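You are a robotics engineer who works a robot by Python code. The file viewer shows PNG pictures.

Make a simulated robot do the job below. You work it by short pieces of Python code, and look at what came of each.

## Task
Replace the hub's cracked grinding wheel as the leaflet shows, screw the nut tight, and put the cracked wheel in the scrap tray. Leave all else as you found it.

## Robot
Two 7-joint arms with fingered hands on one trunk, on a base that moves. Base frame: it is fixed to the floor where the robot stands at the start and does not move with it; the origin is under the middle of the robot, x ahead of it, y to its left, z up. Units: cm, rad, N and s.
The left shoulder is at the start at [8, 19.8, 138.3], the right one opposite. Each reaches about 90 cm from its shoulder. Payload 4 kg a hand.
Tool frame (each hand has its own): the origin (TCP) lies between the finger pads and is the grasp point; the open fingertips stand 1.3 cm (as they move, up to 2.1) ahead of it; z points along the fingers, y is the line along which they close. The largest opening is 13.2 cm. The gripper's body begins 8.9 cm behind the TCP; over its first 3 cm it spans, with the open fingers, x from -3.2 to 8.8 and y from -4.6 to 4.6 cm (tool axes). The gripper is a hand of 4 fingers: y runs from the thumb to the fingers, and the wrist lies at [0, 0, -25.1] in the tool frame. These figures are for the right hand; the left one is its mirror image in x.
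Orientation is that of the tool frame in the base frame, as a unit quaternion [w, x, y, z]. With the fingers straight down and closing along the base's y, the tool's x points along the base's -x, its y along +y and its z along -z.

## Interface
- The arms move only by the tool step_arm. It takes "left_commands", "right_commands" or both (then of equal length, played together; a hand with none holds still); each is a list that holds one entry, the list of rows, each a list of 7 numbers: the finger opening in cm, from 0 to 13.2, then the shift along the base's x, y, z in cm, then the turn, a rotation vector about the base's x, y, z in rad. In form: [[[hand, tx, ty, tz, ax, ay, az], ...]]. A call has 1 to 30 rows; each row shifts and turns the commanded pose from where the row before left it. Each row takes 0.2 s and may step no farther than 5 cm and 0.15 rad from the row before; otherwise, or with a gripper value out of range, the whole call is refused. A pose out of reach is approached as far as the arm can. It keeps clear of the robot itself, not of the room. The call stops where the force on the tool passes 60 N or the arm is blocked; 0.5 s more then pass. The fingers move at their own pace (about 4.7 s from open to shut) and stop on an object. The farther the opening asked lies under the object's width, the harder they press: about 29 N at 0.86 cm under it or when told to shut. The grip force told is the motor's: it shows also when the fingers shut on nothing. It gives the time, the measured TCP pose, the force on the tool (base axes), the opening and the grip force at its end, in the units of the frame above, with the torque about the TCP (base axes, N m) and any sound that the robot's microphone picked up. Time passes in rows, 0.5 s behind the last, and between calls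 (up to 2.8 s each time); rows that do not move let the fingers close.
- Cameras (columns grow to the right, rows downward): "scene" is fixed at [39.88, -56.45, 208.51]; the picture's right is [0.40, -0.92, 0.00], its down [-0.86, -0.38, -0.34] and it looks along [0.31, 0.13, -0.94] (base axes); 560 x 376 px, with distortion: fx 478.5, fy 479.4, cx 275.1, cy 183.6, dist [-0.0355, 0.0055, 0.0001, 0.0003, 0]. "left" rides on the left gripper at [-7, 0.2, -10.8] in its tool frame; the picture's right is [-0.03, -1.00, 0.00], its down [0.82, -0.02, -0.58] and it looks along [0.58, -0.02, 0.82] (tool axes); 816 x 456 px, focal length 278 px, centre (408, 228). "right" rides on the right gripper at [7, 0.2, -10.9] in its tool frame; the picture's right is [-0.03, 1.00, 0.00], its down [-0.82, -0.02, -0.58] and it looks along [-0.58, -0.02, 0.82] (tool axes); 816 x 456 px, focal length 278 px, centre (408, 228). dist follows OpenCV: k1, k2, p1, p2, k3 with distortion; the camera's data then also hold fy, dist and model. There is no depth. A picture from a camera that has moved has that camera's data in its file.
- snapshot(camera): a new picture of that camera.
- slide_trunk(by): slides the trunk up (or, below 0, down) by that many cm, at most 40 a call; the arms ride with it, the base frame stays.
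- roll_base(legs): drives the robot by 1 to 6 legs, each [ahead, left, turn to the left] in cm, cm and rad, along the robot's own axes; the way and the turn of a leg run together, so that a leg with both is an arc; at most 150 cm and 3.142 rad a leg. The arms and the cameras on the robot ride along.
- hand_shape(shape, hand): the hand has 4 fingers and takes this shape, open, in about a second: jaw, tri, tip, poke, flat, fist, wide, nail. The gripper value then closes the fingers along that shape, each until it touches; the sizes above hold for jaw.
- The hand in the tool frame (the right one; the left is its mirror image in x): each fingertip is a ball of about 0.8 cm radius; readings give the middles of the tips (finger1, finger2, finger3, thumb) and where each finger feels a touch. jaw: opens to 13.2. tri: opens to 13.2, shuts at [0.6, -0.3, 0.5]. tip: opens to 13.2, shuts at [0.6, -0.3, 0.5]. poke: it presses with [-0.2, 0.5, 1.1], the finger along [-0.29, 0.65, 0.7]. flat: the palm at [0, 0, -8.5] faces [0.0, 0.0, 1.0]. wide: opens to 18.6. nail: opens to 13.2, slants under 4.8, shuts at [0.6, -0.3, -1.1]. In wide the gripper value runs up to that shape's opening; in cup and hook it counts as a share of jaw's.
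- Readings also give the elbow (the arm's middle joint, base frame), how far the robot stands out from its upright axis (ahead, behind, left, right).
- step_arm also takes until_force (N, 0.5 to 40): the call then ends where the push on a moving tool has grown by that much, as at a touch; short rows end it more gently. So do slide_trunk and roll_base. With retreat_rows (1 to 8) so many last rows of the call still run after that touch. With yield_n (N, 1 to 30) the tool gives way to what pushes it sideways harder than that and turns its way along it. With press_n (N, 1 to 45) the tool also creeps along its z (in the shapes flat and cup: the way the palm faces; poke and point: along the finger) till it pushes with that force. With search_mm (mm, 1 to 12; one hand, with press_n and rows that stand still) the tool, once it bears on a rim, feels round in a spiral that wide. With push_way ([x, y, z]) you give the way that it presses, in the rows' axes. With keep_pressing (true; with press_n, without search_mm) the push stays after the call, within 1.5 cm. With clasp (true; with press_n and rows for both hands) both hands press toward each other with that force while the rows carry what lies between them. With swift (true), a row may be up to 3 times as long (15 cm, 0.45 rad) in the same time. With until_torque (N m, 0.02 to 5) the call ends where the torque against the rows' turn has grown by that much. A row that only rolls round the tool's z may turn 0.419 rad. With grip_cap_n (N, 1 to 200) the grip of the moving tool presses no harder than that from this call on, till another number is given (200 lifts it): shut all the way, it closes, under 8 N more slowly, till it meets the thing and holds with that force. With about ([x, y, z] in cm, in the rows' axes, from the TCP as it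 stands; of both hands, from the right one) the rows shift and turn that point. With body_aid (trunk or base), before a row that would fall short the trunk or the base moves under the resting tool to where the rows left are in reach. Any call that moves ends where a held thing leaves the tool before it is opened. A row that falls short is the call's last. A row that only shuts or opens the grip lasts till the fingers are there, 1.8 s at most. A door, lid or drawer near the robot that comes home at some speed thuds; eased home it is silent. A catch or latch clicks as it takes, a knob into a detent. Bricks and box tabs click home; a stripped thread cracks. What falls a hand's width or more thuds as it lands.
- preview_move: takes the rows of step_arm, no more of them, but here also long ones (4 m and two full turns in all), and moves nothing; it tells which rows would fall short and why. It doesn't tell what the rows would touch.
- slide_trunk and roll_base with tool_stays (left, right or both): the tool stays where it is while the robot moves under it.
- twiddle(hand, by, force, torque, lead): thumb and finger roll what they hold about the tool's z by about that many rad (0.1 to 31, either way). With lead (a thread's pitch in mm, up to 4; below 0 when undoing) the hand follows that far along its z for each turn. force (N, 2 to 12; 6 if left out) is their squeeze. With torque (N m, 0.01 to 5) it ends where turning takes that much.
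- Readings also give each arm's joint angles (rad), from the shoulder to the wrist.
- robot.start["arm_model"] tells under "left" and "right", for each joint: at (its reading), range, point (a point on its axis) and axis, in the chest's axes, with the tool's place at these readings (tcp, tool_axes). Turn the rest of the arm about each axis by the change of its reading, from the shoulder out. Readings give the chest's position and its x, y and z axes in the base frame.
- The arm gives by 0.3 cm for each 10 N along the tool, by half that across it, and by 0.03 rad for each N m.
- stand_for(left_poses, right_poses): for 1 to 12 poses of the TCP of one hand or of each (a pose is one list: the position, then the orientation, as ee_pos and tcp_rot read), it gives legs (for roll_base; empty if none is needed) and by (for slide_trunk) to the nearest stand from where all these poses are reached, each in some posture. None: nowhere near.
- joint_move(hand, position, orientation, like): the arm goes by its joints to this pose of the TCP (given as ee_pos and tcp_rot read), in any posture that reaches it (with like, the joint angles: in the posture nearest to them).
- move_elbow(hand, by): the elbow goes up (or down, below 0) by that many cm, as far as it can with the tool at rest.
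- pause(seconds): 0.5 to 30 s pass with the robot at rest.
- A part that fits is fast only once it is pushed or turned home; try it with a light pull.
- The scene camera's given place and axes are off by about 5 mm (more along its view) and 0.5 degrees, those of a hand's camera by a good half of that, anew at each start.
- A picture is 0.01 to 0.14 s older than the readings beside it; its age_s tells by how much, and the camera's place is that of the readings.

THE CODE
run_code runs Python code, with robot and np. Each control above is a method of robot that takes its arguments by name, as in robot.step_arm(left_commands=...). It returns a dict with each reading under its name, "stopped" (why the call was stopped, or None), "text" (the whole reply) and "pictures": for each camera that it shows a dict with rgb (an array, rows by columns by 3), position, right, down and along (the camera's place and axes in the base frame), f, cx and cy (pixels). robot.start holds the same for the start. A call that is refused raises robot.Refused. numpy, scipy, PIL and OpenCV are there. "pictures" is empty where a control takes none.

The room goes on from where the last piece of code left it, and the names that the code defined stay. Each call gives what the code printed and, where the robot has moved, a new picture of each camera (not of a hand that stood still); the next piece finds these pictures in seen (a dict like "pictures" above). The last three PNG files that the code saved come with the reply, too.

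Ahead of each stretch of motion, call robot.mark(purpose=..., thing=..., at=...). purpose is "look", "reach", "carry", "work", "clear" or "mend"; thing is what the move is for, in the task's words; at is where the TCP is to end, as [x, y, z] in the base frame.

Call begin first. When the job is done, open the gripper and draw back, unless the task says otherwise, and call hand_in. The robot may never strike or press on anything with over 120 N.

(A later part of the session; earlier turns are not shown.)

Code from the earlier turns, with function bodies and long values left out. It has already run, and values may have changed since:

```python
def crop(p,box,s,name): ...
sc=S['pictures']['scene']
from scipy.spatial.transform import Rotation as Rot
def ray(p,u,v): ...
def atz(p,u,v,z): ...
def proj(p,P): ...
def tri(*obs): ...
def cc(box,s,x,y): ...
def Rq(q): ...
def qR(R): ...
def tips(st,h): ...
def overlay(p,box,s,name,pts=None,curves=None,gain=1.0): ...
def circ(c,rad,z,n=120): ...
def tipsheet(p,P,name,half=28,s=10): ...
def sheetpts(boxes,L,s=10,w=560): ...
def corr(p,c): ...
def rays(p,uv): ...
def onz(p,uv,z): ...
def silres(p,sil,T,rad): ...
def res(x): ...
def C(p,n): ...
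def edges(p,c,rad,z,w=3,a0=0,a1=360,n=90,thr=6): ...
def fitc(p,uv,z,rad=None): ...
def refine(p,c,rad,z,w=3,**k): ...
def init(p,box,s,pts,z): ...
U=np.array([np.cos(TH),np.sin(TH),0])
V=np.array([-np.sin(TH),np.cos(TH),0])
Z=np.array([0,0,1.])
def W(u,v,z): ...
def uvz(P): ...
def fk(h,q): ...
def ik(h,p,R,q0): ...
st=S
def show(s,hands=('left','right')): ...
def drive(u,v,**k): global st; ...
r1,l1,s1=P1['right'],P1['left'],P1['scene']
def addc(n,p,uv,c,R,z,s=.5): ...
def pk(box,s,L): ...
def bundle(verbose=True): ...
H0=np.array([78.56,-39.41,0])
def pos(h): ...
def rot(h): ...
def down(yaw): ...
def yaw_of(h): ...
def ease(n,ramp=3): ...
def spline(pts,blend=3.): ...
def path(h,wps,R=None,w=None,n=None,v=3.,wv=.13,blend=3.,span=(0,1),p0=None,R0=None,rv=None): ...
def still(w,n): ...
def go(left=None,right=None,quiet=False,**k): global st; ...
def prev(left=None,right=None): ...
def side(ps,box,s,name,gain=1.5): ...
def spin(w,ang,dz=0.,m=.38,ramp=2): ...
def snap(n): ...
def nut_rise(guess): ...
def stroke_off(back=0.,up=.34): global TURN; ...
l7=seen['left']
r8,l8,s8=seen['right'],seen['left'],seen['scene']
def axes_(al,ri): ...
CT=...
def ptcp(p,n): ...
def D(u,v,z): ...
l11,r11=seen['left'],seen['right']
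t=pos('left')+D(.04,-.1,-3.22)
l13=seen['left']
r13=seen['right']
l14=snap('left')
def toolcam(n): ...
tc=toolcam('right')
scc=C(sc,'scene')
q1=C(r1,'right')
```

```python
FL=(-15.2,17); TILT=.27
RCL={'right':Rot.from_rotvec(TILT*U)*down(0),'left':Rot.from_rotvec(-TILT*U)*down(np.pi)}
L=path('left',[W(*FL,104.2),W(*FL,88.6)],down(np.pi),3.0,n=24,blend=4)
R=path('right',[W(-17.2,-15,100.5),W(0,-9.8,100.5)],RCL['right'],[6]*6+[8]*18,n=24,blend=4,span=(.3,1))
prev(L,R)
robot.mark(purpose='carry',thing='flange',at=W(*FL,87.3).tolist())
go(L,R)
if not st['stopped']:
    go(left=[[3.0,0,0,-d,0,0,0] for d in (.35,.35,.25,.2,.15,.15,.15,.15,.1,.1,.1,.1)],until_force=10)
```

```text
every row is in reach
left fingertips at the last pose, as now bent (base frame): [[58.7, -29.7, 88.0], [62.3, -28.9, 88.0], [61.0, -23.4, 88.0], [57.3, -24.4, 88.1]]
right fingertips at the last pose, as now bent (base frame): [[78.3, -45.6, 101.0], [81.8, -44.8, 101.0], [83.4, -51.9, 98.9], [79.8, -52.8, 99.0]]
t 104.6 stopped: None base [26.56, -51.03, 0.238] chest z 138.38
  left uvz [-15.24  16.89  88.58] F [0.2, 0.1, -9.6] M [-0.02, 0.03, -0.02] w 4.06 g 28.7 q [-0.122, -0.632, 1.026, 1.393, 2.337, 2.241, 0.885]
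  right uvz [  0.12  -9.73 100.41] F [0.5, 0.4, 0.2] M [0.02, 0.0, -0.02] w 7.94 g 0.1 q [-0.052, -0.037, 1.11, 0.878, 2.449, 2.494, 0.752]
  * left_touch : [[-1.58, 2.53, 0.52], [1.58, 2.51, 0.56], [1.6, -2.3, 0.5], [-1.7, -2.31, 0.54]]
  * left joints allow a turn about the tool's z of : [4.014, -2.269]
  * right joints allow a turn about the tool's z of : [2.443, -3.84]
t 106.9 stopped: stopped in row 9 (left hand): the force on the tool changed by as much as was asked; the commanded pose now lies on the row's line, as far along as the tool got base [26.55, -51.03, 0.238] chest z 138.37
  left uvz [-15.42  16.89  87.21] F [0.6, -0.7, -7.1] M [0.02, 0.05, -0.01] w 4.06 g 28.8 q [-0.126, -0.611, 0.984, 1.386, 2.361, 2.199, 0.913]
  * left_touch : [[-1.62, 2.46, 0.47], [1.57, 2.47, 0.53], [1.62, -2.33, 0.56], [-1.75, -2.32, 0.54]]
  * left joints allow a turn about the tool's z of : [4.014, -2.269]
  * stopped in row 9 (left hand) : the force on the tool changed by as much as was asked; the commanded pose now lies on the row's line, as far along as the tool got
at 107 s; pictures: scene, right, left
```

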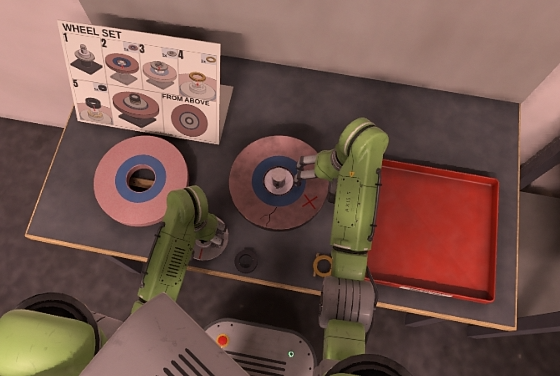

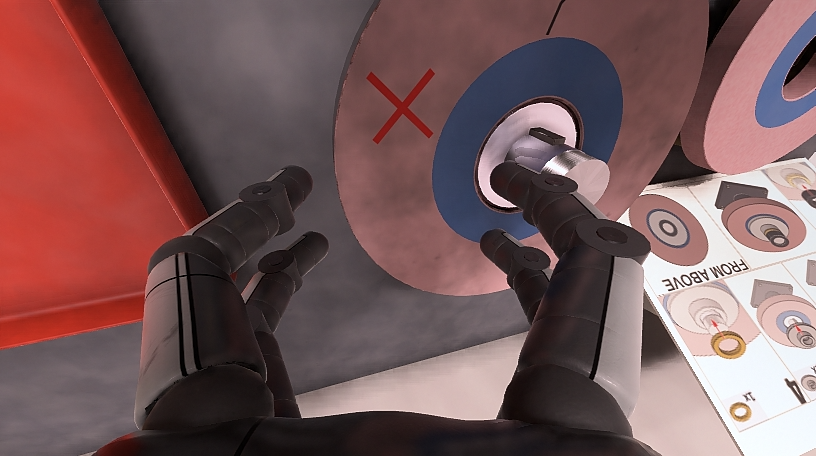

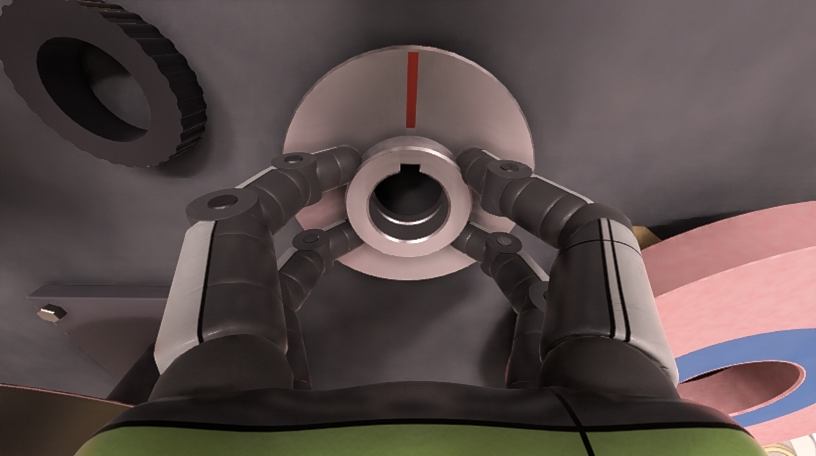

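```python
S15=st; l15,r15,s15=seen['left'],seen['right'],seen['scene']
robot.mark(purpose='clear',thing='flange',at=pos('left').tolist())
go(left=[[3.0,0,0,-.12,0,0,0]]+[[6,0,0,.05,0,0,0]])
S16=st; l16=snap('left')
L=path('left',[W(-15.4,16.9,100.5),W(0,9.8,100.5)],RCL['left'],8,n=15,blend=4,span=(.3,1))
prev(L)
robot.mark(purpose='reach',thing='cracked wheel',at=W(0,9.8,100.5).tolist())
go(L)
r17,l17,s17=snap('right'),snap('left'),snap('scene'); S17=st
overlay(r17,(440,60,640,240),5.5,'a.png',gain=1.2); overlay(l17,(170,50,370,230),5.5,'b.png',gain=1.2); overlay(r15,(640,220,816,456),4.5,'c.png')
```

```text
t 108.6 stopped: None base [26.56, -51.03, 0.238] chest z 138.48
  left uvz [-15.17  16.84  87.3 ] F [-0.7, 1.2, 4.3] M [-0.12, -0.04, -0.01] w 6.42 g 0.0 q [-0.122, -0.609, 0.981, 1.389, 2.37, 2.192, 0.915]
  * left_touch : [[-1.92, 4.24, 1.4], [1.75, 4.38, 1.4], [1.85, -4.45, 1.38], None]
  * left joints allow a turn about the tool's z of : [4.014, -2.269]
every row is in reach
left fingertips at the last pose, as now bent (base frame): [[75.4, -34.3, 101.0], [79.0, -33.5, 101.0], [77.1, -25.5, 98.8], [73.6, -26.8, 98.9]]
t 112.0 stopped: None base [26.56, -51.03, 0.238] chest z 138.46
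  left uvz [ -0.03   9.91 100.43] F [0.3, -0.1, -0.1] M [0.01, -0.02, 0.03] w 8.2 g 0.2 q [-0.091, -0.04, 1.107, 0.892, 2.463, 2.473, 0.794]
  * left joints allow a turn about the tool's z of : [4.014, -2.443]
at 112 s; pictures: scene, left, a.png, b.png, c.png
```

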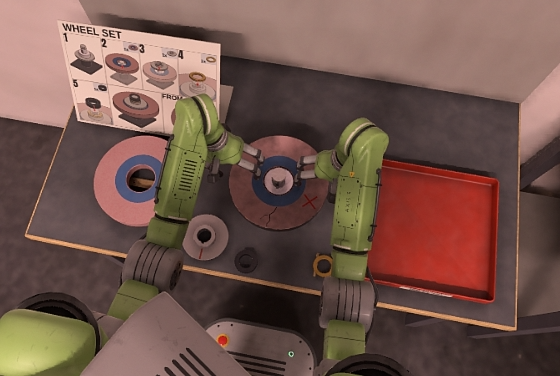

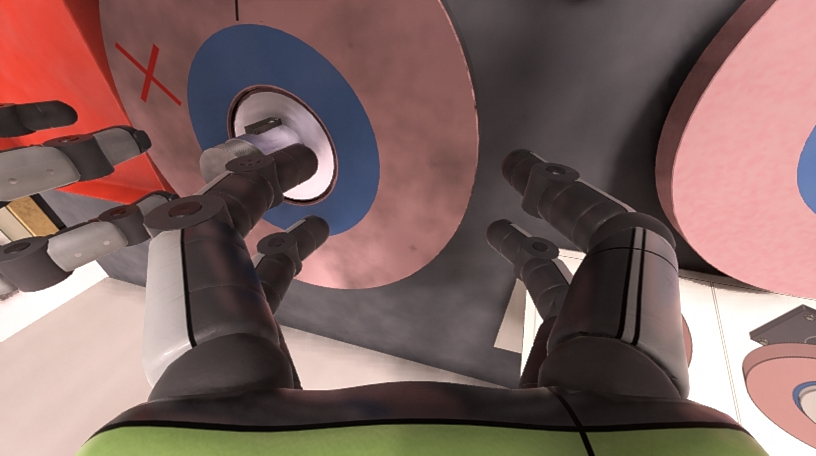

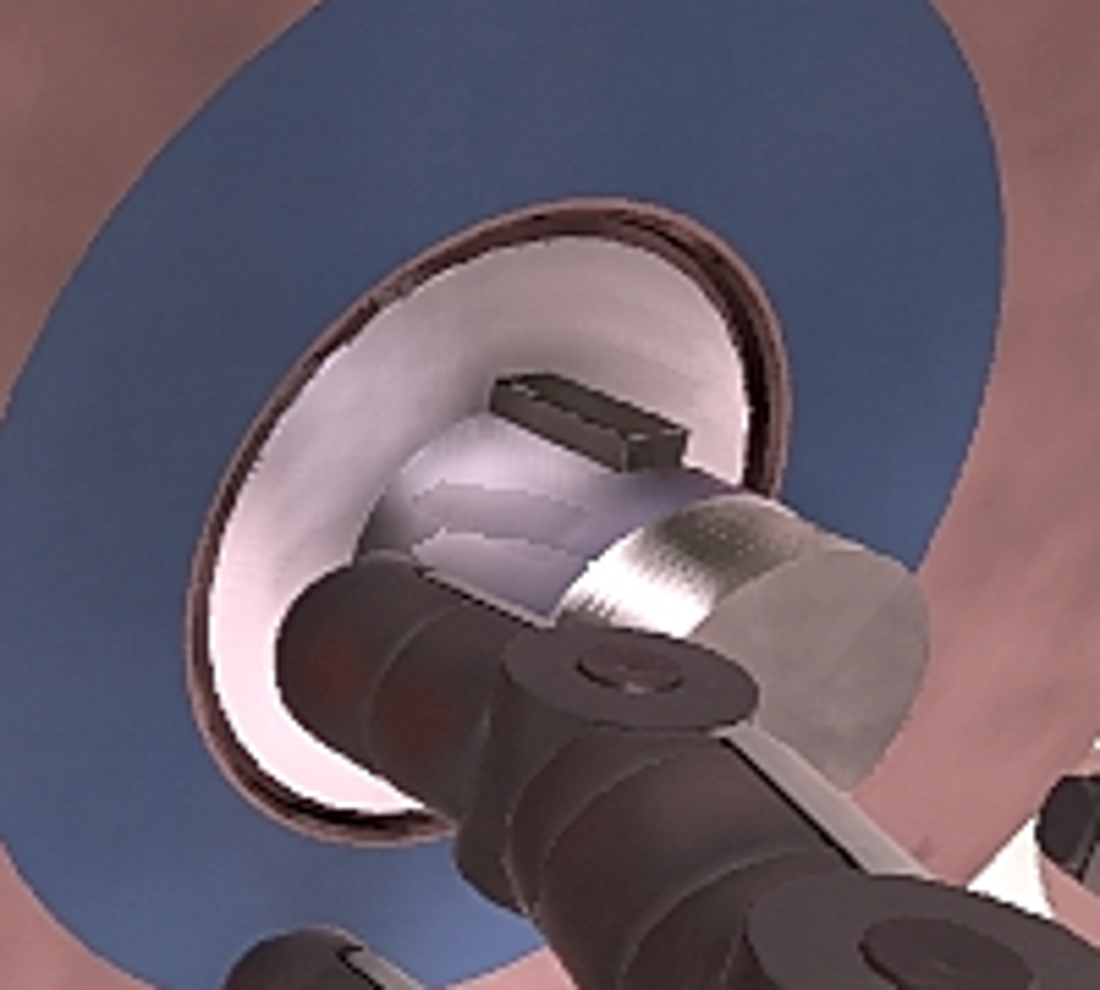

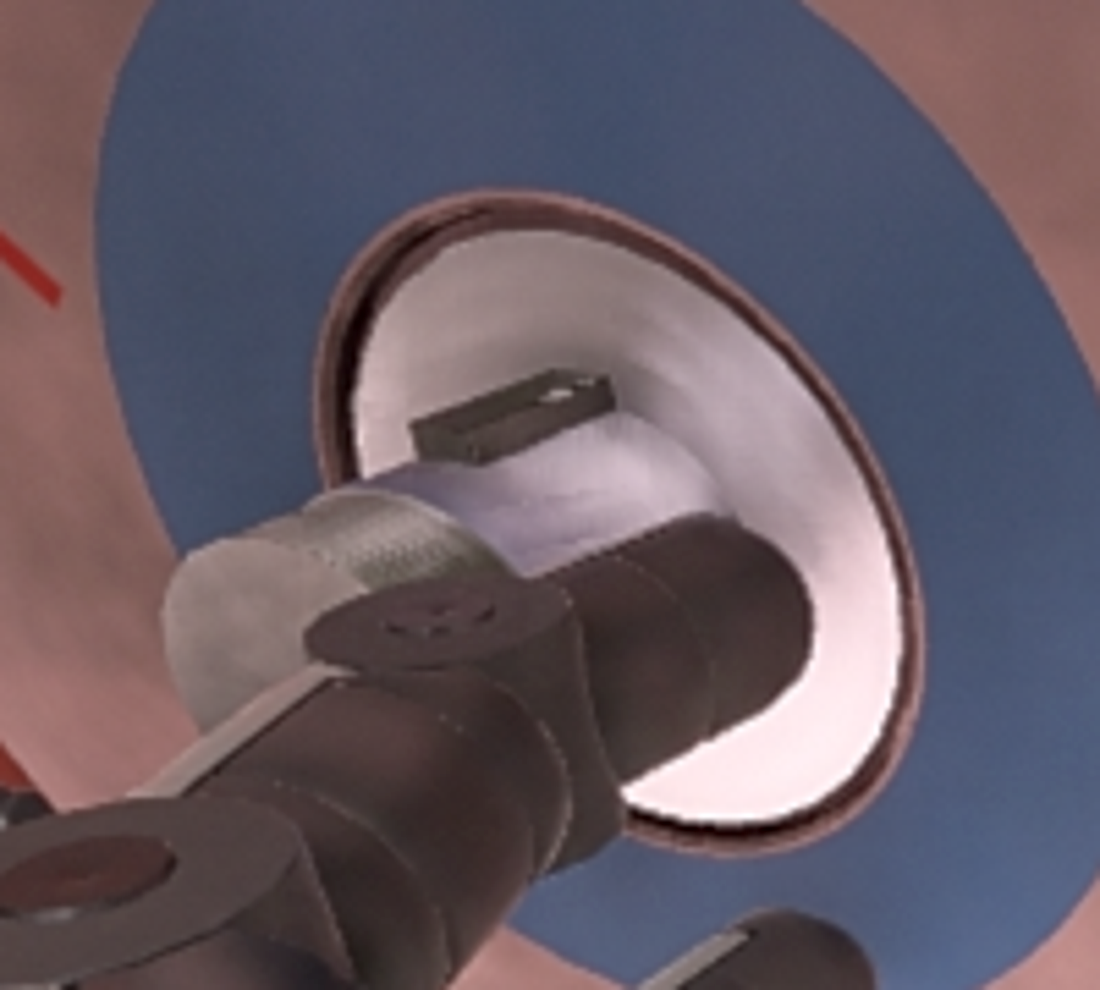

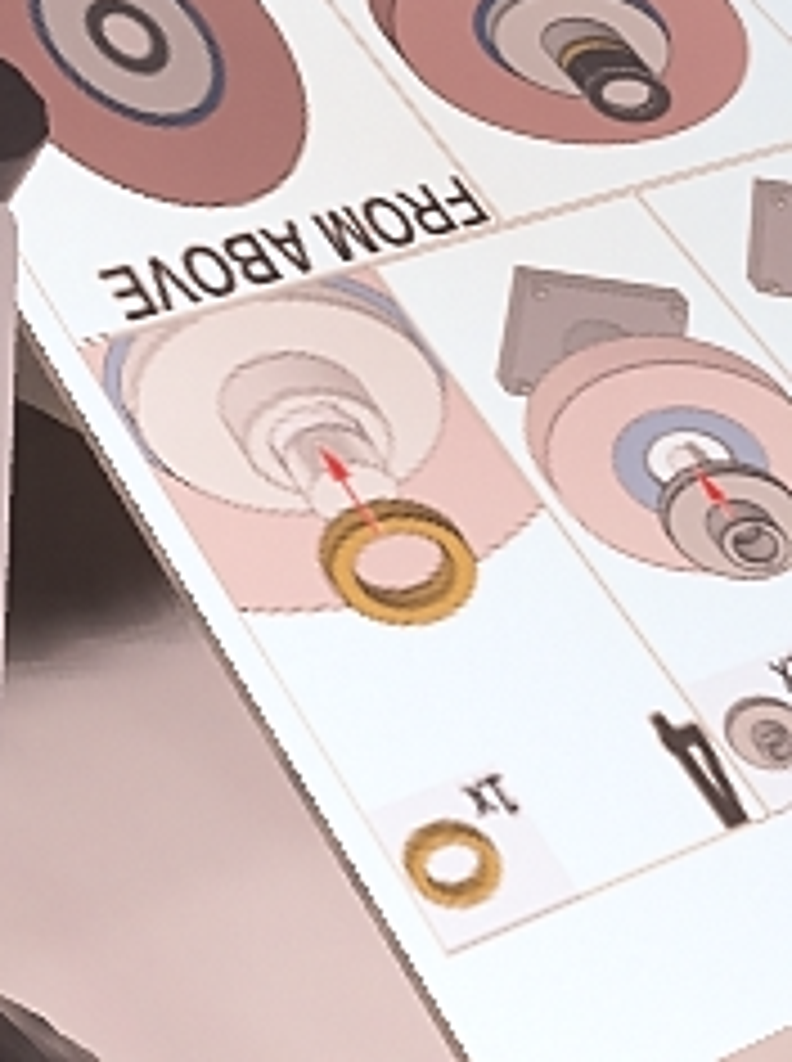

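```python
def wheel_in(p,n,c,z,w=5):
    q=C(p,n); x,e,uv=refine(q,c,6.81,z,w); cz=q['position'][2]; z2=cz-(cz-z)*6.81/x[2]; x2,e2=fitc(q,uv,z2)
    return np.array([x2[0],x2[1],z2]),e2
for p,n in ((l17,'left'),(r17,'right'),(r15,'right'),(l11,'left'),(r8,'right'),(l13,'left')):
    c,e=wheel_in(p,n,H0,96.1); print(n,uvz(c),round(e,3),'pic tcp',uvz(ptcp(p,n)[0]))
L=path('left',[W(0,9.6,98),W(0,9.0,96.55)],RCL['left'],8,n=7,blend=1); R=path('right',[W(0,-9.6,98),W(0,-9.0,96.55)],RCL['right'],8,n=7,blend=1)
robot.mark(purpose='reach',thing='cracked wheel',at=W(0,-9,96.55).tolist())
go(L,R)
for h in ('left','right'): print(uvz(tips(st,h)))
```

```text
left [ 0.057 -0.038 96.079] 0.004 pic tcp [ -0.106   9.904 100.462]
right [ 0.119  0.071 96.064] 0.006 pic tcp [  0.124  -9.788 100.459]
right [ 0.114  0.077 96.066] 0.006 pic tcp [  0.155  -9.757 100.434]
left [ 0.058  0.022 96.193] 0.007 pic tcp [ -0.009   0.193 101.602]
right [-0.015 -0.128 96.253] 0.009 pic tcp [ -0.308   0.108 101.589]
left [-0.042 -0.091 96.295] 0.018 pic tcp [-0.107  0.046 98.447]
t 113.7 stopped: None base [26.56, -51.03, 0.238] chest z 138.46
  left uvz [-0.06  8.79 96.49] F [0.9, -0.1, -0.6] M [0.01, -0.04, -0.01] w 8.2 g 0.1 q [-0.112, -0.023, 0.977, 0.934, 2.553, 2.337, 0.892]
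  right uvz [-0.07 -9.   96.45] F [0.0, -0.2, -0.1] M [-0.01, 0.02, -0.02] w 7.94 g 0.1 q [-0.07, -0.03, 0.986, 0.93, 2.538, 2.365, 0.845]
  * left joints allow a turn about the tool's z of : [4.014, -2.269]
  * right joints allow a turn about the tool's z of : [2.269, -4.014]
[[-1.864  4.054 97.283]
 [ 1.786  4.004 97.247]
 [ 1.804 13.268 94.692]
 [-1.966 13.352 94.625]]
[[ -1.876  -4.247  97.31 ]
 [  1.744  -4.23   97.246]
 [  1.69  -13.437  94.558]
 [ -1.959 -13.511  94.679]]
at 114 s; pictures: scene, right, left
```

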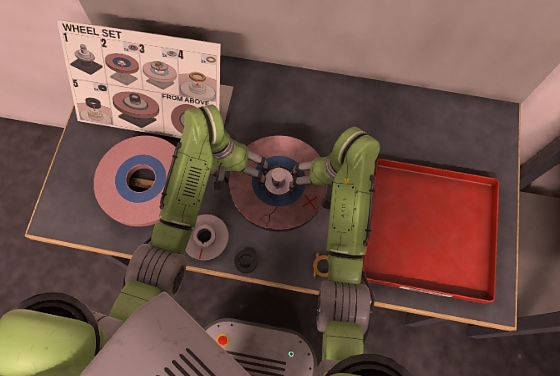

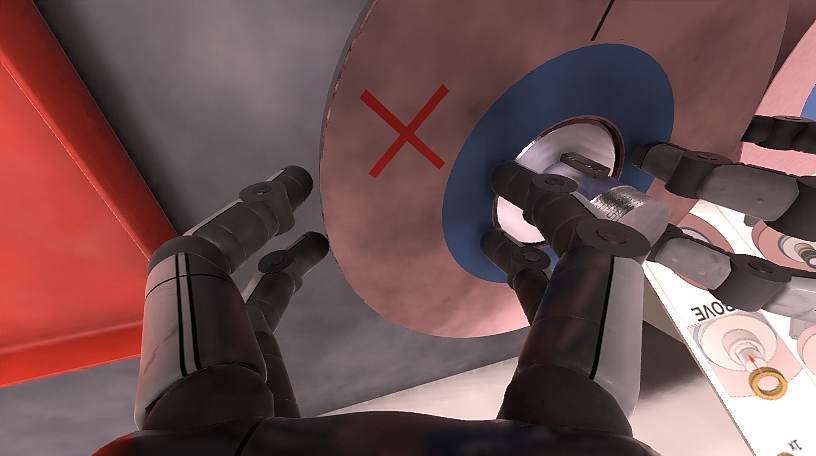

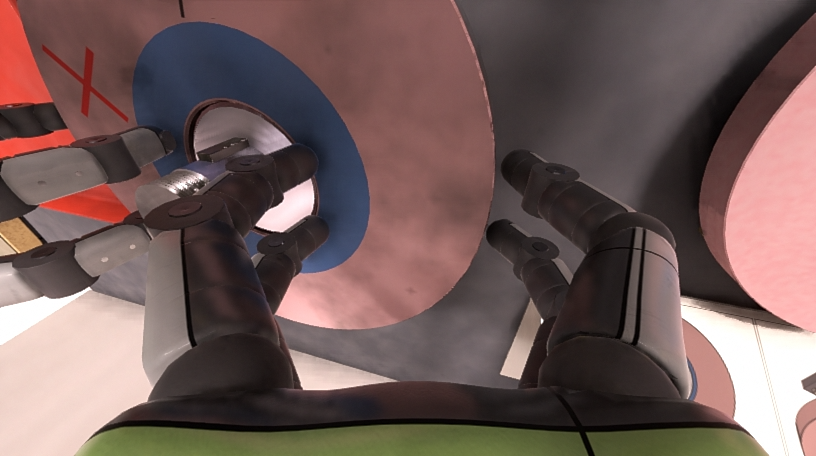

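```python
S18=st; l18,r18=seen['left'],seen['right']
def about(c): return (np.array(c)-pos('right')).tolist()
robot.mark(purpose='reach',thing='cracked wheel',at=W(0,-8.2,96.5).tolist())
go(still(8,7),still(8,7),clasp=True,press_n=24,about=about(W(0,0,94.8)),grip_cap_n=200)
for h in ('left','right'): print(st[h+'_fingertips']); print(uvz(tips(st,h)))
```

```text
t 115.6 stopped: None base [26.56, -51.04, 0.238] chest z 138.43
  left uvz [-0.06  7.28 96.57] F [-3.9, 15.0, 1.7] M [0.39, 0.11, -0.02] w 8.24 g 7.0 q [-0.154, -0.002, 0.96, 0.934, 2.539, 2.323, 0.941]
  right uvz [ 0.01 -7.65 96.55] F [2.3, -17.1, 1.8] M [-0.4, -0.08, -0.02] w 7.75 g 1.8 q [-0.11, -0.012, 0.97, 0.932, 2.527, 2.351, 0.894]
  * left_mean force : [-3.71, 12.28, 1.45]
  * left_touch : [None, None, [1.77, -5.24, 0.47], [-1.85, -5.28, 0.55]]
  * right_mean force : [1.6, -11.81, 1.74]
  * right_touch : [None, None, [-1.77, -5.1, 0.57], [1.8, -5.0, 0.59]]
  * left joints allow a turn about the tool's z of : [4.014, -2.094]
  * right joints allow a turn about the tool's z of : [2.269, -4.014]
[[-1.89, 4.41, 0.48], [1.78, 4.53, 0.55], [1.76, -5.73, 0.42], [-1.98, -5.87, 0.36]]
[[-1.944  2.878 97.181]
 [ 1.727  2.755 97.162]
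 [ 1.691 12.731 94.761]
 [-2.05  12.871 94.765]]
[[1.76, 4.05, 0.46], [-1.86, 3.94, 0.51], [-1.74, -5.67, 0.4], [1.89, -5.6, 0.4]]
[[ -1.739  -3.611  97.127]
 [  1.88   -3.716  97.032]
 [  1.719 -13.048  94.735]
 [ -1.911 -12.969  94.772]]
at 116 s; pictures: scene, right, left
```

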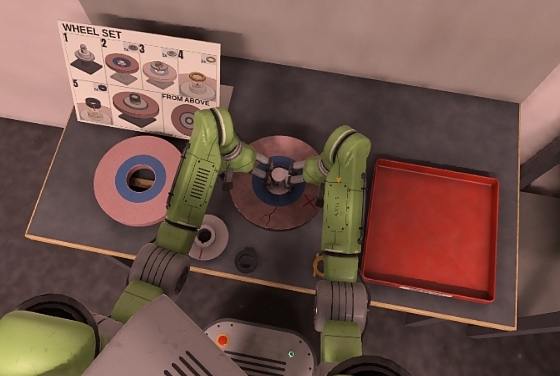

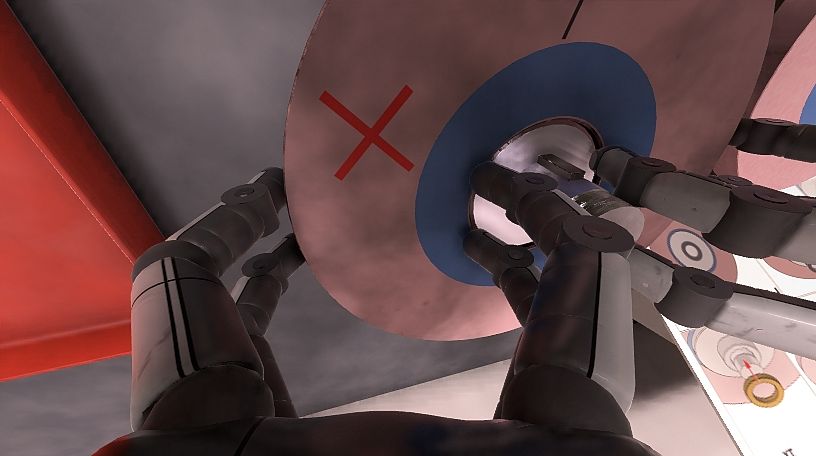

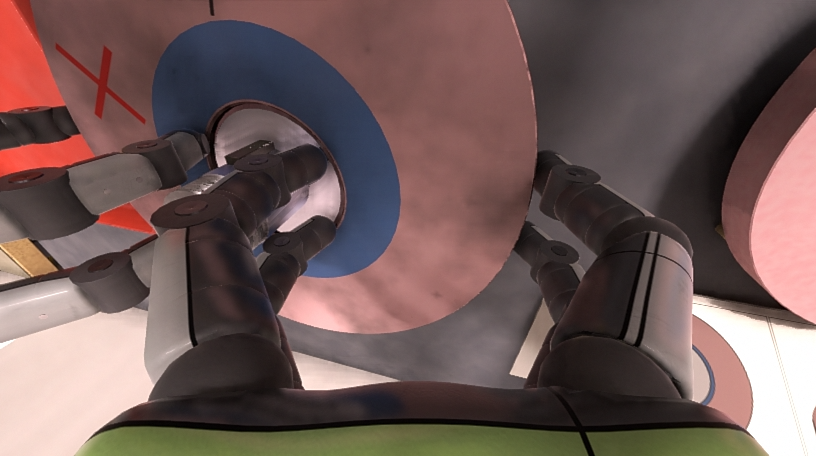

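```python
S19=st; l19,r19=seen['left'],seen['right']
def both(ds,wl=7.6,wr=7.6): return [[wl,*map(float,d),0,0,0] for d in ds],[[wr,*map(float,d),0,0,0] for d in ds]
def rep():
    for h in ('left','right'):
        F=np.array(st[h+'_wrist_force']); p=snap(h); t,Rp=ptcp(p,h); c0=(pos('left')+pos('right'))/2
        c,e=wheel_in(p,h,c0,c0[2]-.5,8)
        print(h,'F uvz',np.array([F@U,F@V,F[2]]).round(1),'tips',st[h+'_fingertips'],'\n   wheel',uvz(c),round(e,3),'rel tcp',uvz(c)-uvz(t))
robot.mark(purpose='carry',thing='cracked wheel',at=(pos('right')+[0,0,1.3]).tolist())
go(*both([[0,0,0]]*7+[[0,0,d] for d in (.1,.15,.2,.2,.2,.2,.15,.1)]),clasp=True,press_n=27,about=about(W(0,0,94.8)))
rep()
```

```text
t 119.3 stopped: None base [26.55, -51.02, 0.238] chest z 138.32
  left uvz [ 0.04  7.44 97.16] F [-7.3, 33.5, -10.9] M [0.1, 0.03, -0.04] w 7.08 g 11.5 q [-0.155, -0.012, 0.981, 0.939, 2.524, 2.353, 0.929]
  right uvz [ 0.04 -7.1  97.18] F [5.8, -25.5, -9.0] M [0.0, -0.02, 0.07] w 8.01 g 16.7 q [-0.115, -0.023, 0.993, 0.939, 2.513, 2.381, 0.881]
  * left_touch : [None, None, [1.71, -5.05, 0.6], [-1.79, -5.17, 0.58]]
  * right_touch : [None, None, [-1.78, -5.77, 0.54], [1.73, -5.62, 0.51]]
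  * left joints allow a turn about the tool's z of : [4.014, -2.269]
  * right joints allow a turn about the tool's z of : [2.269, -4.014]
left F uvz [  0.5  34.3 -10.9] tips [[-1.87, 2.26, 0.16], [1.78, 2.37, 0.26], [1.81, -5.61, 0.44], [-1.87, -5.53, 0.51]] 
   wheel [ 0.185 -0.057 96.126] 0.005 rel tcp [ 0.092 -7.553 -1.073]
right F uvz [ -0.2 -26.2  -9. ] tips [[1.82, 3.94, 0.57], [-1.86, 3.94, 0.51], [-1.76, -6.19, 0.46], [1.85, -6.1, 0.42]] 
   wheel [ 0.221  0.037 96.087] 0.007 rel tcp [ 0.055  7.064 -1.18 ]
at 119 s; pictures: scene, right, left
```

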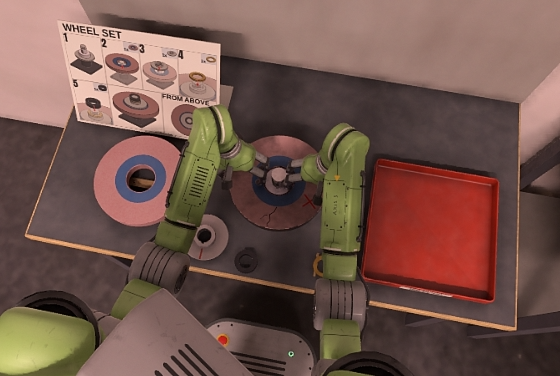

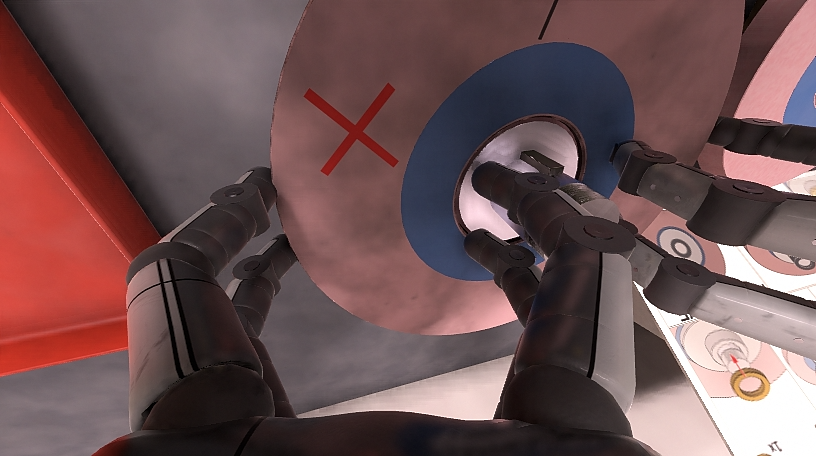

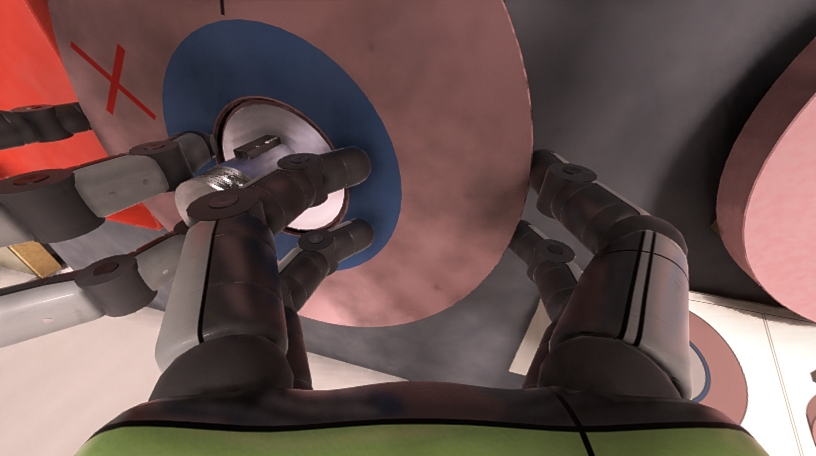

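```python
S20=st; l20,r20=seen['left'],seen['right']
for s,ps in ((S18,(l18,r18)),(S19,(l19,r19)),(S20,(l20,r20))):
    for h,p in zip(('left','right'),ps):
        t,Rp=ptcp(p,h); c,e=wheel_in(p,h,H0,96.1,8)
        tp=t+Rp.apply(np.array(s[h+'_fingertips'])[2:]); 
        print(h,'tilt',((Rp*RCL[h].inv()).as_rotvec()@np.array([U,V,Z]).T),'tcp-wheel',uvz(t)-uvz(c),'tip-wheel',(uvz(tp)-uvz(c)).ravel())
print(st['text'])
side([r19,r20],(180,130,340,320),4.5,'a.png',gain=1.8); side([l19,l20],(480,120,640,310),4.5,'b.png',gain=1.8)
```

```text
left tilt [-0.    -0.002  0.001] tcp-wheel [-0.175  9.039  0.484] tip-wheel [ 1.686 13.51  -1.319 -2.084 13.596 -1.384]
right tilt [-0.001  0.005 -0.   ] tcp-wheel [-0.134 -9.027  0.446] tip-wheel [  1.625 -13.467  -1.441  -2.025 -13.535  -1.327]
left tilt [ 0.018 -0.006  0.004] tcp-wheel [-0.112  7.451  0.501] tip-wheel [ 1.638 12.901 -1.326 -2.103 13.038 -1.325]
right tilt [-0.017  0.004 -0.004] tcp-wheel [-0.071 -7.624  0.535] tip-wheel [  1.639 -13.021  -1.278  -1.991 -12.938  -1.245]
left tilt [ 0.014 -0.002  0.006] tcp-wheel [-0.092  7.553  1.073] tip-wheel [ 1.688 12.88  -0.772 -1.991 12.762 -0.825]
right tilt [-0.012  0.007 -0.003] tcp-wheel [-0.055 -7.064  1.179] tip-wheel [  1.675 -12.937  -0.857  -1.934 -12.85   -0.771]
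time: 119.3
left_ee_pos: [76.9, -32.16, 97.16]
left_tcp_rot: [0.125, 0.985, 0.117, 0.016]
left_wrist_force: [-7.3, 33.5, -10.9]
left_moment: [0.1, 0.03, -0.04]
left_width: 7.08
left_grip_force: 11.5
left_shape: jaw
left_fingertips: [[-1.87, 2.26, 0.16], [1.78, 2.37, 0.26], [1.81, -5.61, 0.44], [-1.87, -5.53, 0.51]]
left_touch: [-, -, [1.71, -5.05, 0.6], [-1.79, -5.17, 0.58]]
left_joint angles: [-0.155, -0.012, 0.981, 0.939, 2.524, 2.353, 0.929]
left_elbow: [44.91, -28.55, 115.08]
right_ee_pos: [80.22, -46.31, 97.18]
right_tcp_rot: [-0.018, -0.113, 0.985, 0.126]
right_wrist_force: [5.8, -25.5, -9.0]
right_moment: [0.0, -0.02, 0.07]
right_width: 8.01
right_grip_force: 16.7
right_shape: jaw
right_fingertips: [[1.82, 3.94, 0.57], [-1.86, 3.94, 0.51], [-1.76, -6.19, 0.46], [1.85, -6.1, 0.42]]
right_touch: [-, -, [-1.78, -5.77, 0.54], [1.73, -5.62, 0.51]]
right_joint angles: [-0.115, -0.023, 0.993, 0.939, 2.513, 2.381, 0.881]
right_elbow: [53.25, -62.73, 114.93]
left joints allow a turn about the tool's z of: [4.014, -2.269]
right joints allow a turn about the tool's z of: [2.269, -4.014]
trunk travel left (down, up): [-79.4, 4.6]
robot x, y, heading: [26.55, -51.02, 0.238]
stands out: [59.7, 27.5, 27.7, 27.5]
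chest position: [26.75, -50.76, 138.32]
chest axes: [[0.9723, 0.2338, -0.0044], [-0.2338, 0.9723, -0.0013], [0.0039, 0.0023, 1.0]]
at 119 s; pictures: a.png, b.png
```

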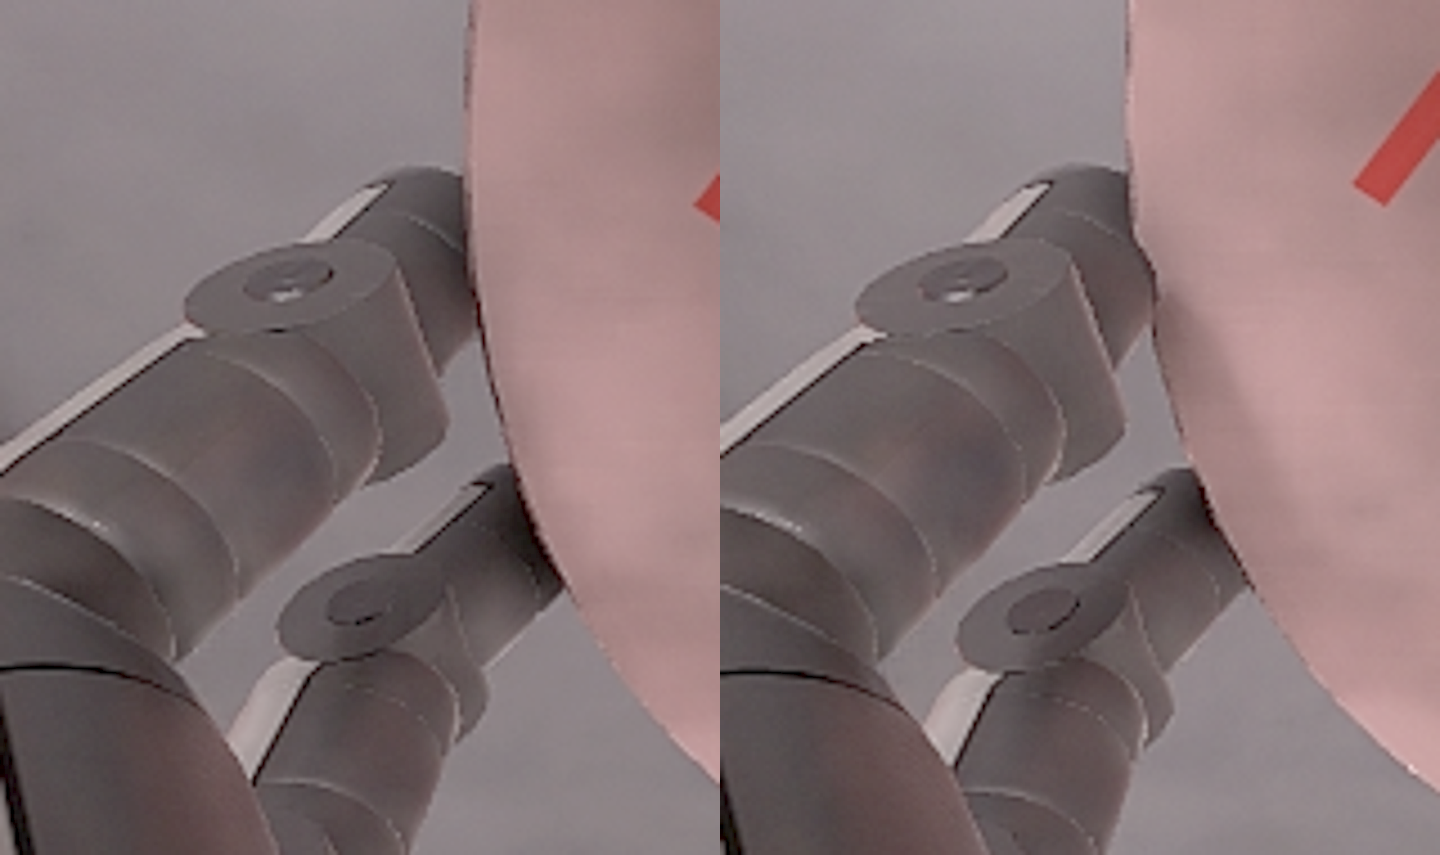

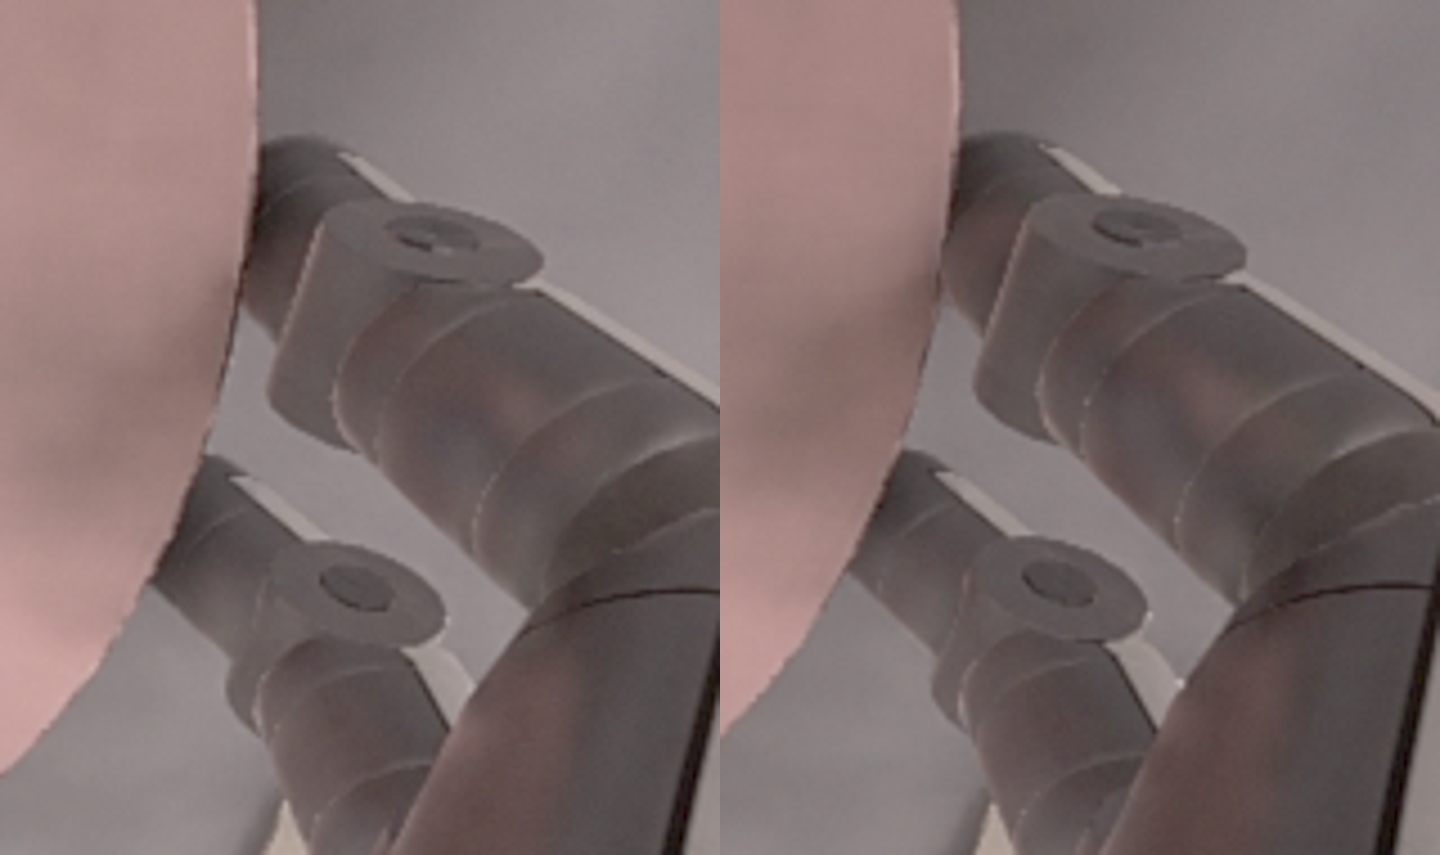

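```python
TILT=.46
RCL={'right':Rot.from_rotvec(TILT*U)*down(0),'left':Rot.from_rotvec(-TILT*U)*down(np.pi)}
robot.mark(purpose='mend',thing='cracked wheel',at=W(0.05,-9.3,95.55).tolist())
L=path('left',[pos('left')+D(0,1.2,-.65),pos('left')+D(0,2.9,-.75)],RCL['left'],8,n=9,span=(.35,1)); R=path('right',[pos('right')+D(0,-1.2,-.65),pos('right')+D(0,-3.1,-.75)],RCL['right'],8,n=9,span=(.35,1))
go(L,R)
for h in ('left','right'): print(st[h+'_fingertips']); print(uvz(tips(st,h)))
```

```text
t 121.6 stopped: None base [26.56, -51.03, 0.238] chest z 138.28
  left uvz [-0.07  9.15 97.02] F [0.0, 0.5, -0.1] M [0.01, 0.03, 0.02] w 8.05 g 0.1 q [0.003, -0.016, 0.916, 0.969, 2.784, 2.327, 0.84]
  right uvz [ 0.06 -9.48 97.06] F [-0.7, -0.3, -1.7] M [0.01, -0.01, -0.02] w 8.08 g 0.0 q [0.047, -0.03, 0.927, 0.974, 2.763, 2.347, 0.798]
  * left joints allow a turn about the tool's z of : [3.84, -2.094]
  * right joints allow a turn about the tool's z of : [2.269, -3.84]
[[-1.84, 4.71, 0.54], [1.72, 4.8, 0.53], [1.76, -4.92, 0.46], [-1.73, -4.78, 0.51]]
[[-1.929  4.731 98.723]
 [ 1.63   4.638 98.775]
 [ 1.715 13.284 94.334]
 [-1.776 13.154 94.353]]
[[1.81, 4.76, 0.48], [-1.78, 4.87, 0.52], [-1.82, -4.96, 0.46], [1.93, -4.75, 0.49]]
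[[ -1.758  -5.031  98.804]
 [  1.832  -4.915  98.834]
 [  1.891 -13.683  94.389]
 [ -1.859 -13.483  94.443]]
at 122 s; pictures: scene, right, left
```

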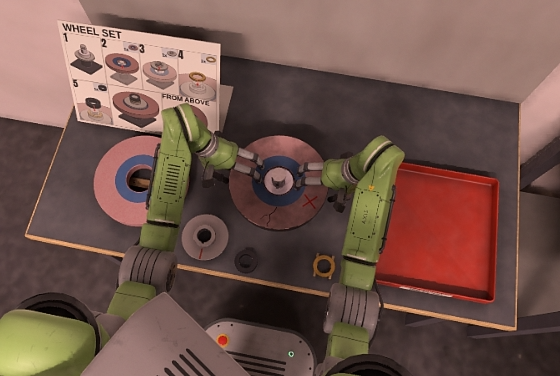

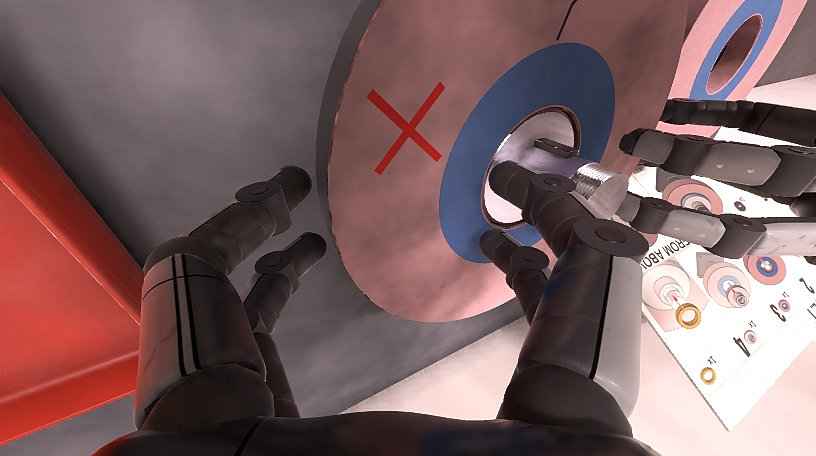

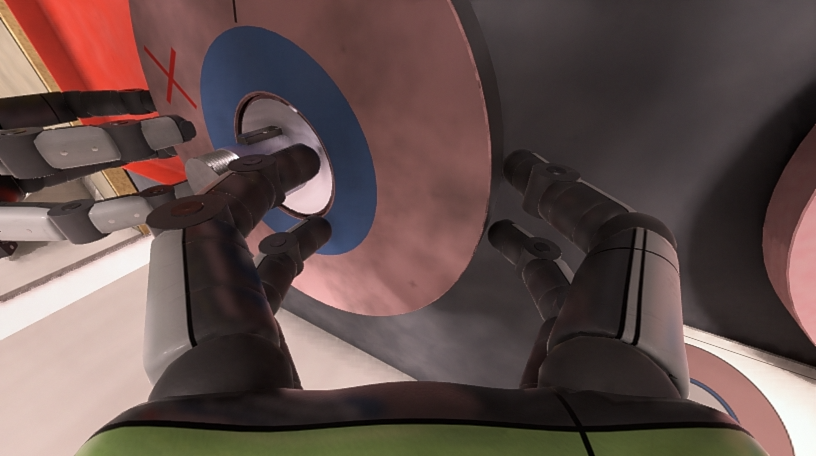

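```python
S21=st; l21,r21=seen['left'],seen['right']
for h,p,a0,a1 in (('left',l21,75,135),('right',r21,255,315)):
    t,Rp=ptcp(p,h); c,e=wheel_in(p,h,H0,96.1,8); q=C(p,h); print(h,uvz(c),'tcp-wheel',uvz(t)-uvz(c))
    box=(420,40,580,260) if h=='left' else (250,50,410,270)
    overlay(q,box,5,'a.png' if h=='left' else 'b.png',None,[circ(c,12.5,c[2],240),circ(c,12.5,c[2]-2.5,240)],gain=1.6)
for dz in (8,-8):
    prev([[8,*D(0,-2,dz),0,0,0]],[[8,*D(0,2,dz),0,0,0]])
```

```text
left [ 0.173 -0.196 96.088] tcp-wheel [-0.2    9.337  1.041]
right [-0.008 -0.072 96.084] tcp-wheel [-0.142 -9.483  0.913]
every row is in reach
left fingertips at the last pose, as now bent (base frame): [[76.1, -37.2, 106.8], [79.6, -36.3, 106.7], [77.7, -28.0, 102.3], [74.2, -28.9, 102.4]]
right fingertips at the last pose, as now bent (base frame): [[77.5, -42.8, 106.7], [81.0, -41.9, 106.8], [83.0, -50.3, 102.4], [79.3, -51.0, 102.4]]
every row is in reach
left fingertips at the last pose, as now bent (base frame): [[76.1, -37.2, 90.8], [79.6, -36.3, 90.7], [77.7, -28.0, 86.3], [74.2, -28.9, 86.4]]
right fingertips at the last pose, as now bent (base frame): [[77.5, -42.8, 90.7], [81.0, -41.9, 90.8], [83.0, -50.3, 86.4], [79.3, -51.0, 86.4]]
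at 122 s; pictures: scene, a.png, b.png
```

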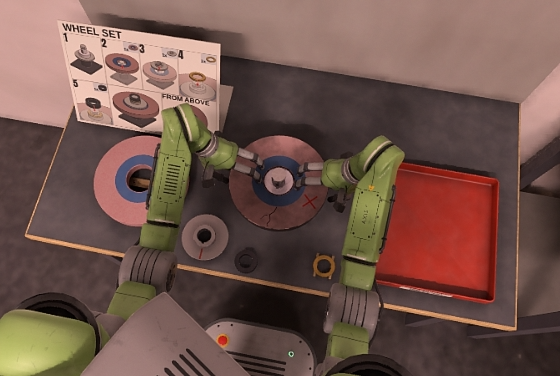

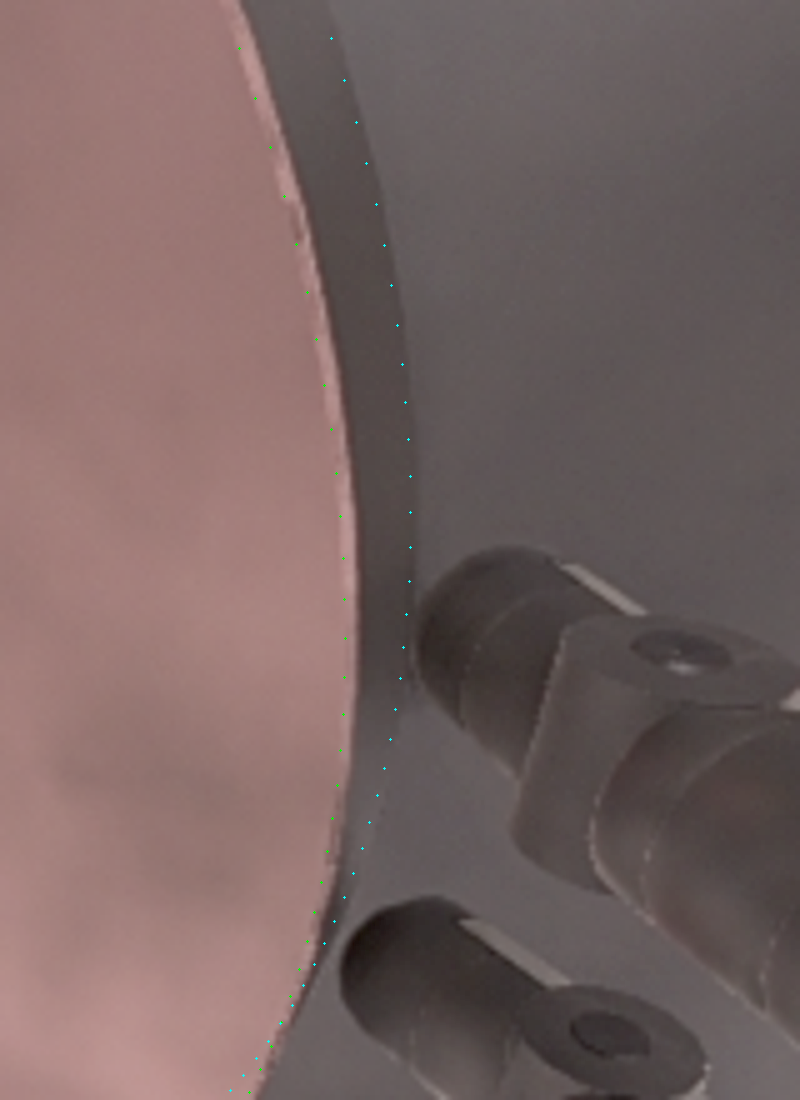

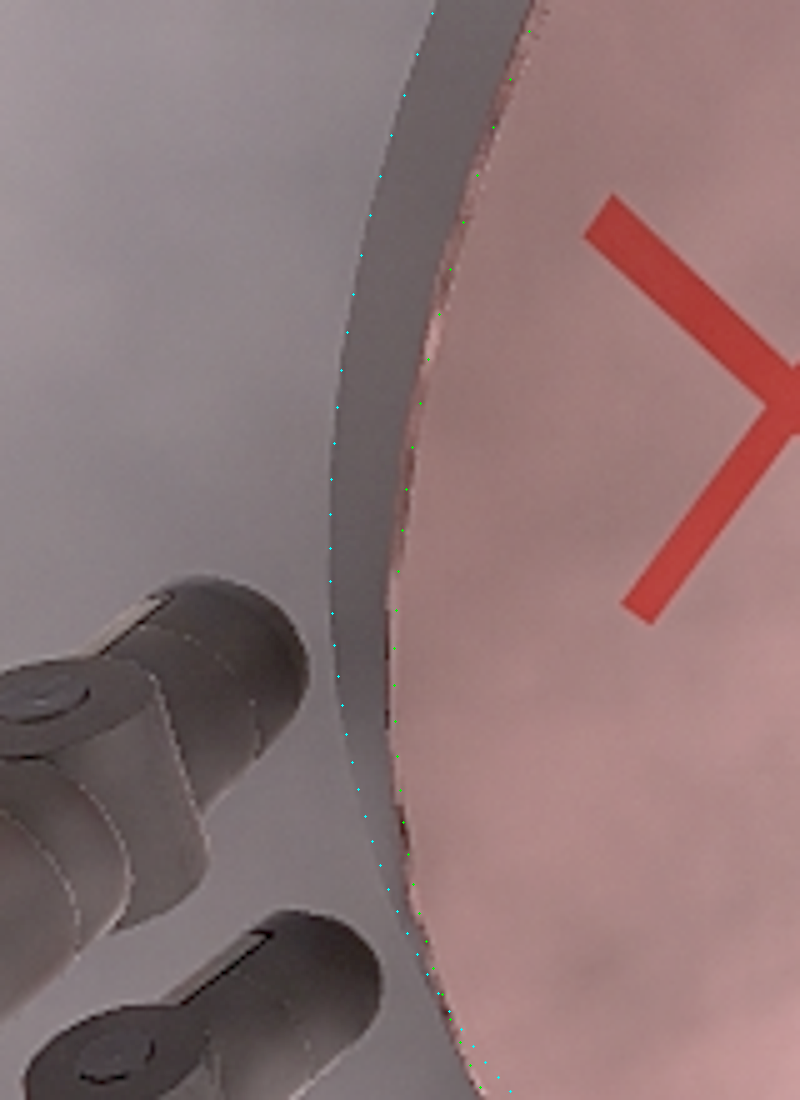

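```python
robot.mark(purpose='reach',thing='cracked wheel',at=W(.1,-7.4,96.5).tolist())
L=path('left',[W(.1,9.15,95.55),W(.1,8.5,95.55),W(.1,7.3,96.5)],None,8,n=11,blend=.4); R=path('right',[W(.1,-9.3,95.55),W(.1,-8.65,95.55),W(.1,-7.45,96.5)],None,8,n=11,blend=.4)
go(L+still(8,2),R+still(8,2)); rep()
```

```text
t 124.7 stopped: None base [26.56, -51.03, 0.238] chest z 138.34
  left uvz [ 0.14  7.79 95.91] F [-3.8, 12.1, -1.1] M [-0.04, -0.08, -0.07] w 7.78 g 1.7 q [-0.03, -0.003, 0.88, 0.976, 2.806, 2.276, 0.897]
  right uvz [ 0.02 -7.88 95.94] F [2.7, -11.4, -9.1] M [0.12, -0.04, 0.08] w 7.86 g 1.6 q [0.01, -0.028, 0.894, 0.993, 2.789, 2.3, 0.859]
  * left_mean force : [-4.49, 16.89, -3.63]
  * left_touch : [None, None, [1.82, -5.02, -0.04], [-1.75, -5.12, -0.04]]
  * right_mean force : [2.9, -16.34, -6.46]
  * right_touch : [None, None, [-1.8, -5.12, 0.1], [1.83, -5.06, 0.0]]
  * left joints allow a turn about the tool's z of : [3.84, -2.094]
  * right joints allow a turn about the tool's z of : [2.094, -3.84]
left F uvz [-0.9 12.6 -1.1] tips [[-1.75, 4.0, 0.48], [1.8, 4.08, 0.66], [1.84, -5.51, 0.46], [-1.84, -5.59, 0.55]] 
   wheel [ 0.198 -0.253 95.651] 0.026 rel tcp [-0.009 -8.103 -0.39 ]
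right F uvz [  0.  -11.7  -9.1] tips [[1.8, 4.05, 0.49], [-1.78, 4.13, 0.48], [-1.83, -5.59, 0.47], [1.93, -5.64, 0.36]] 
   wheel [ 0.333  0.25  95.426] 0.024 rel tcp [ 0.317  8.04  -0.525]
at 125 s; pictures: scene, right, left
```

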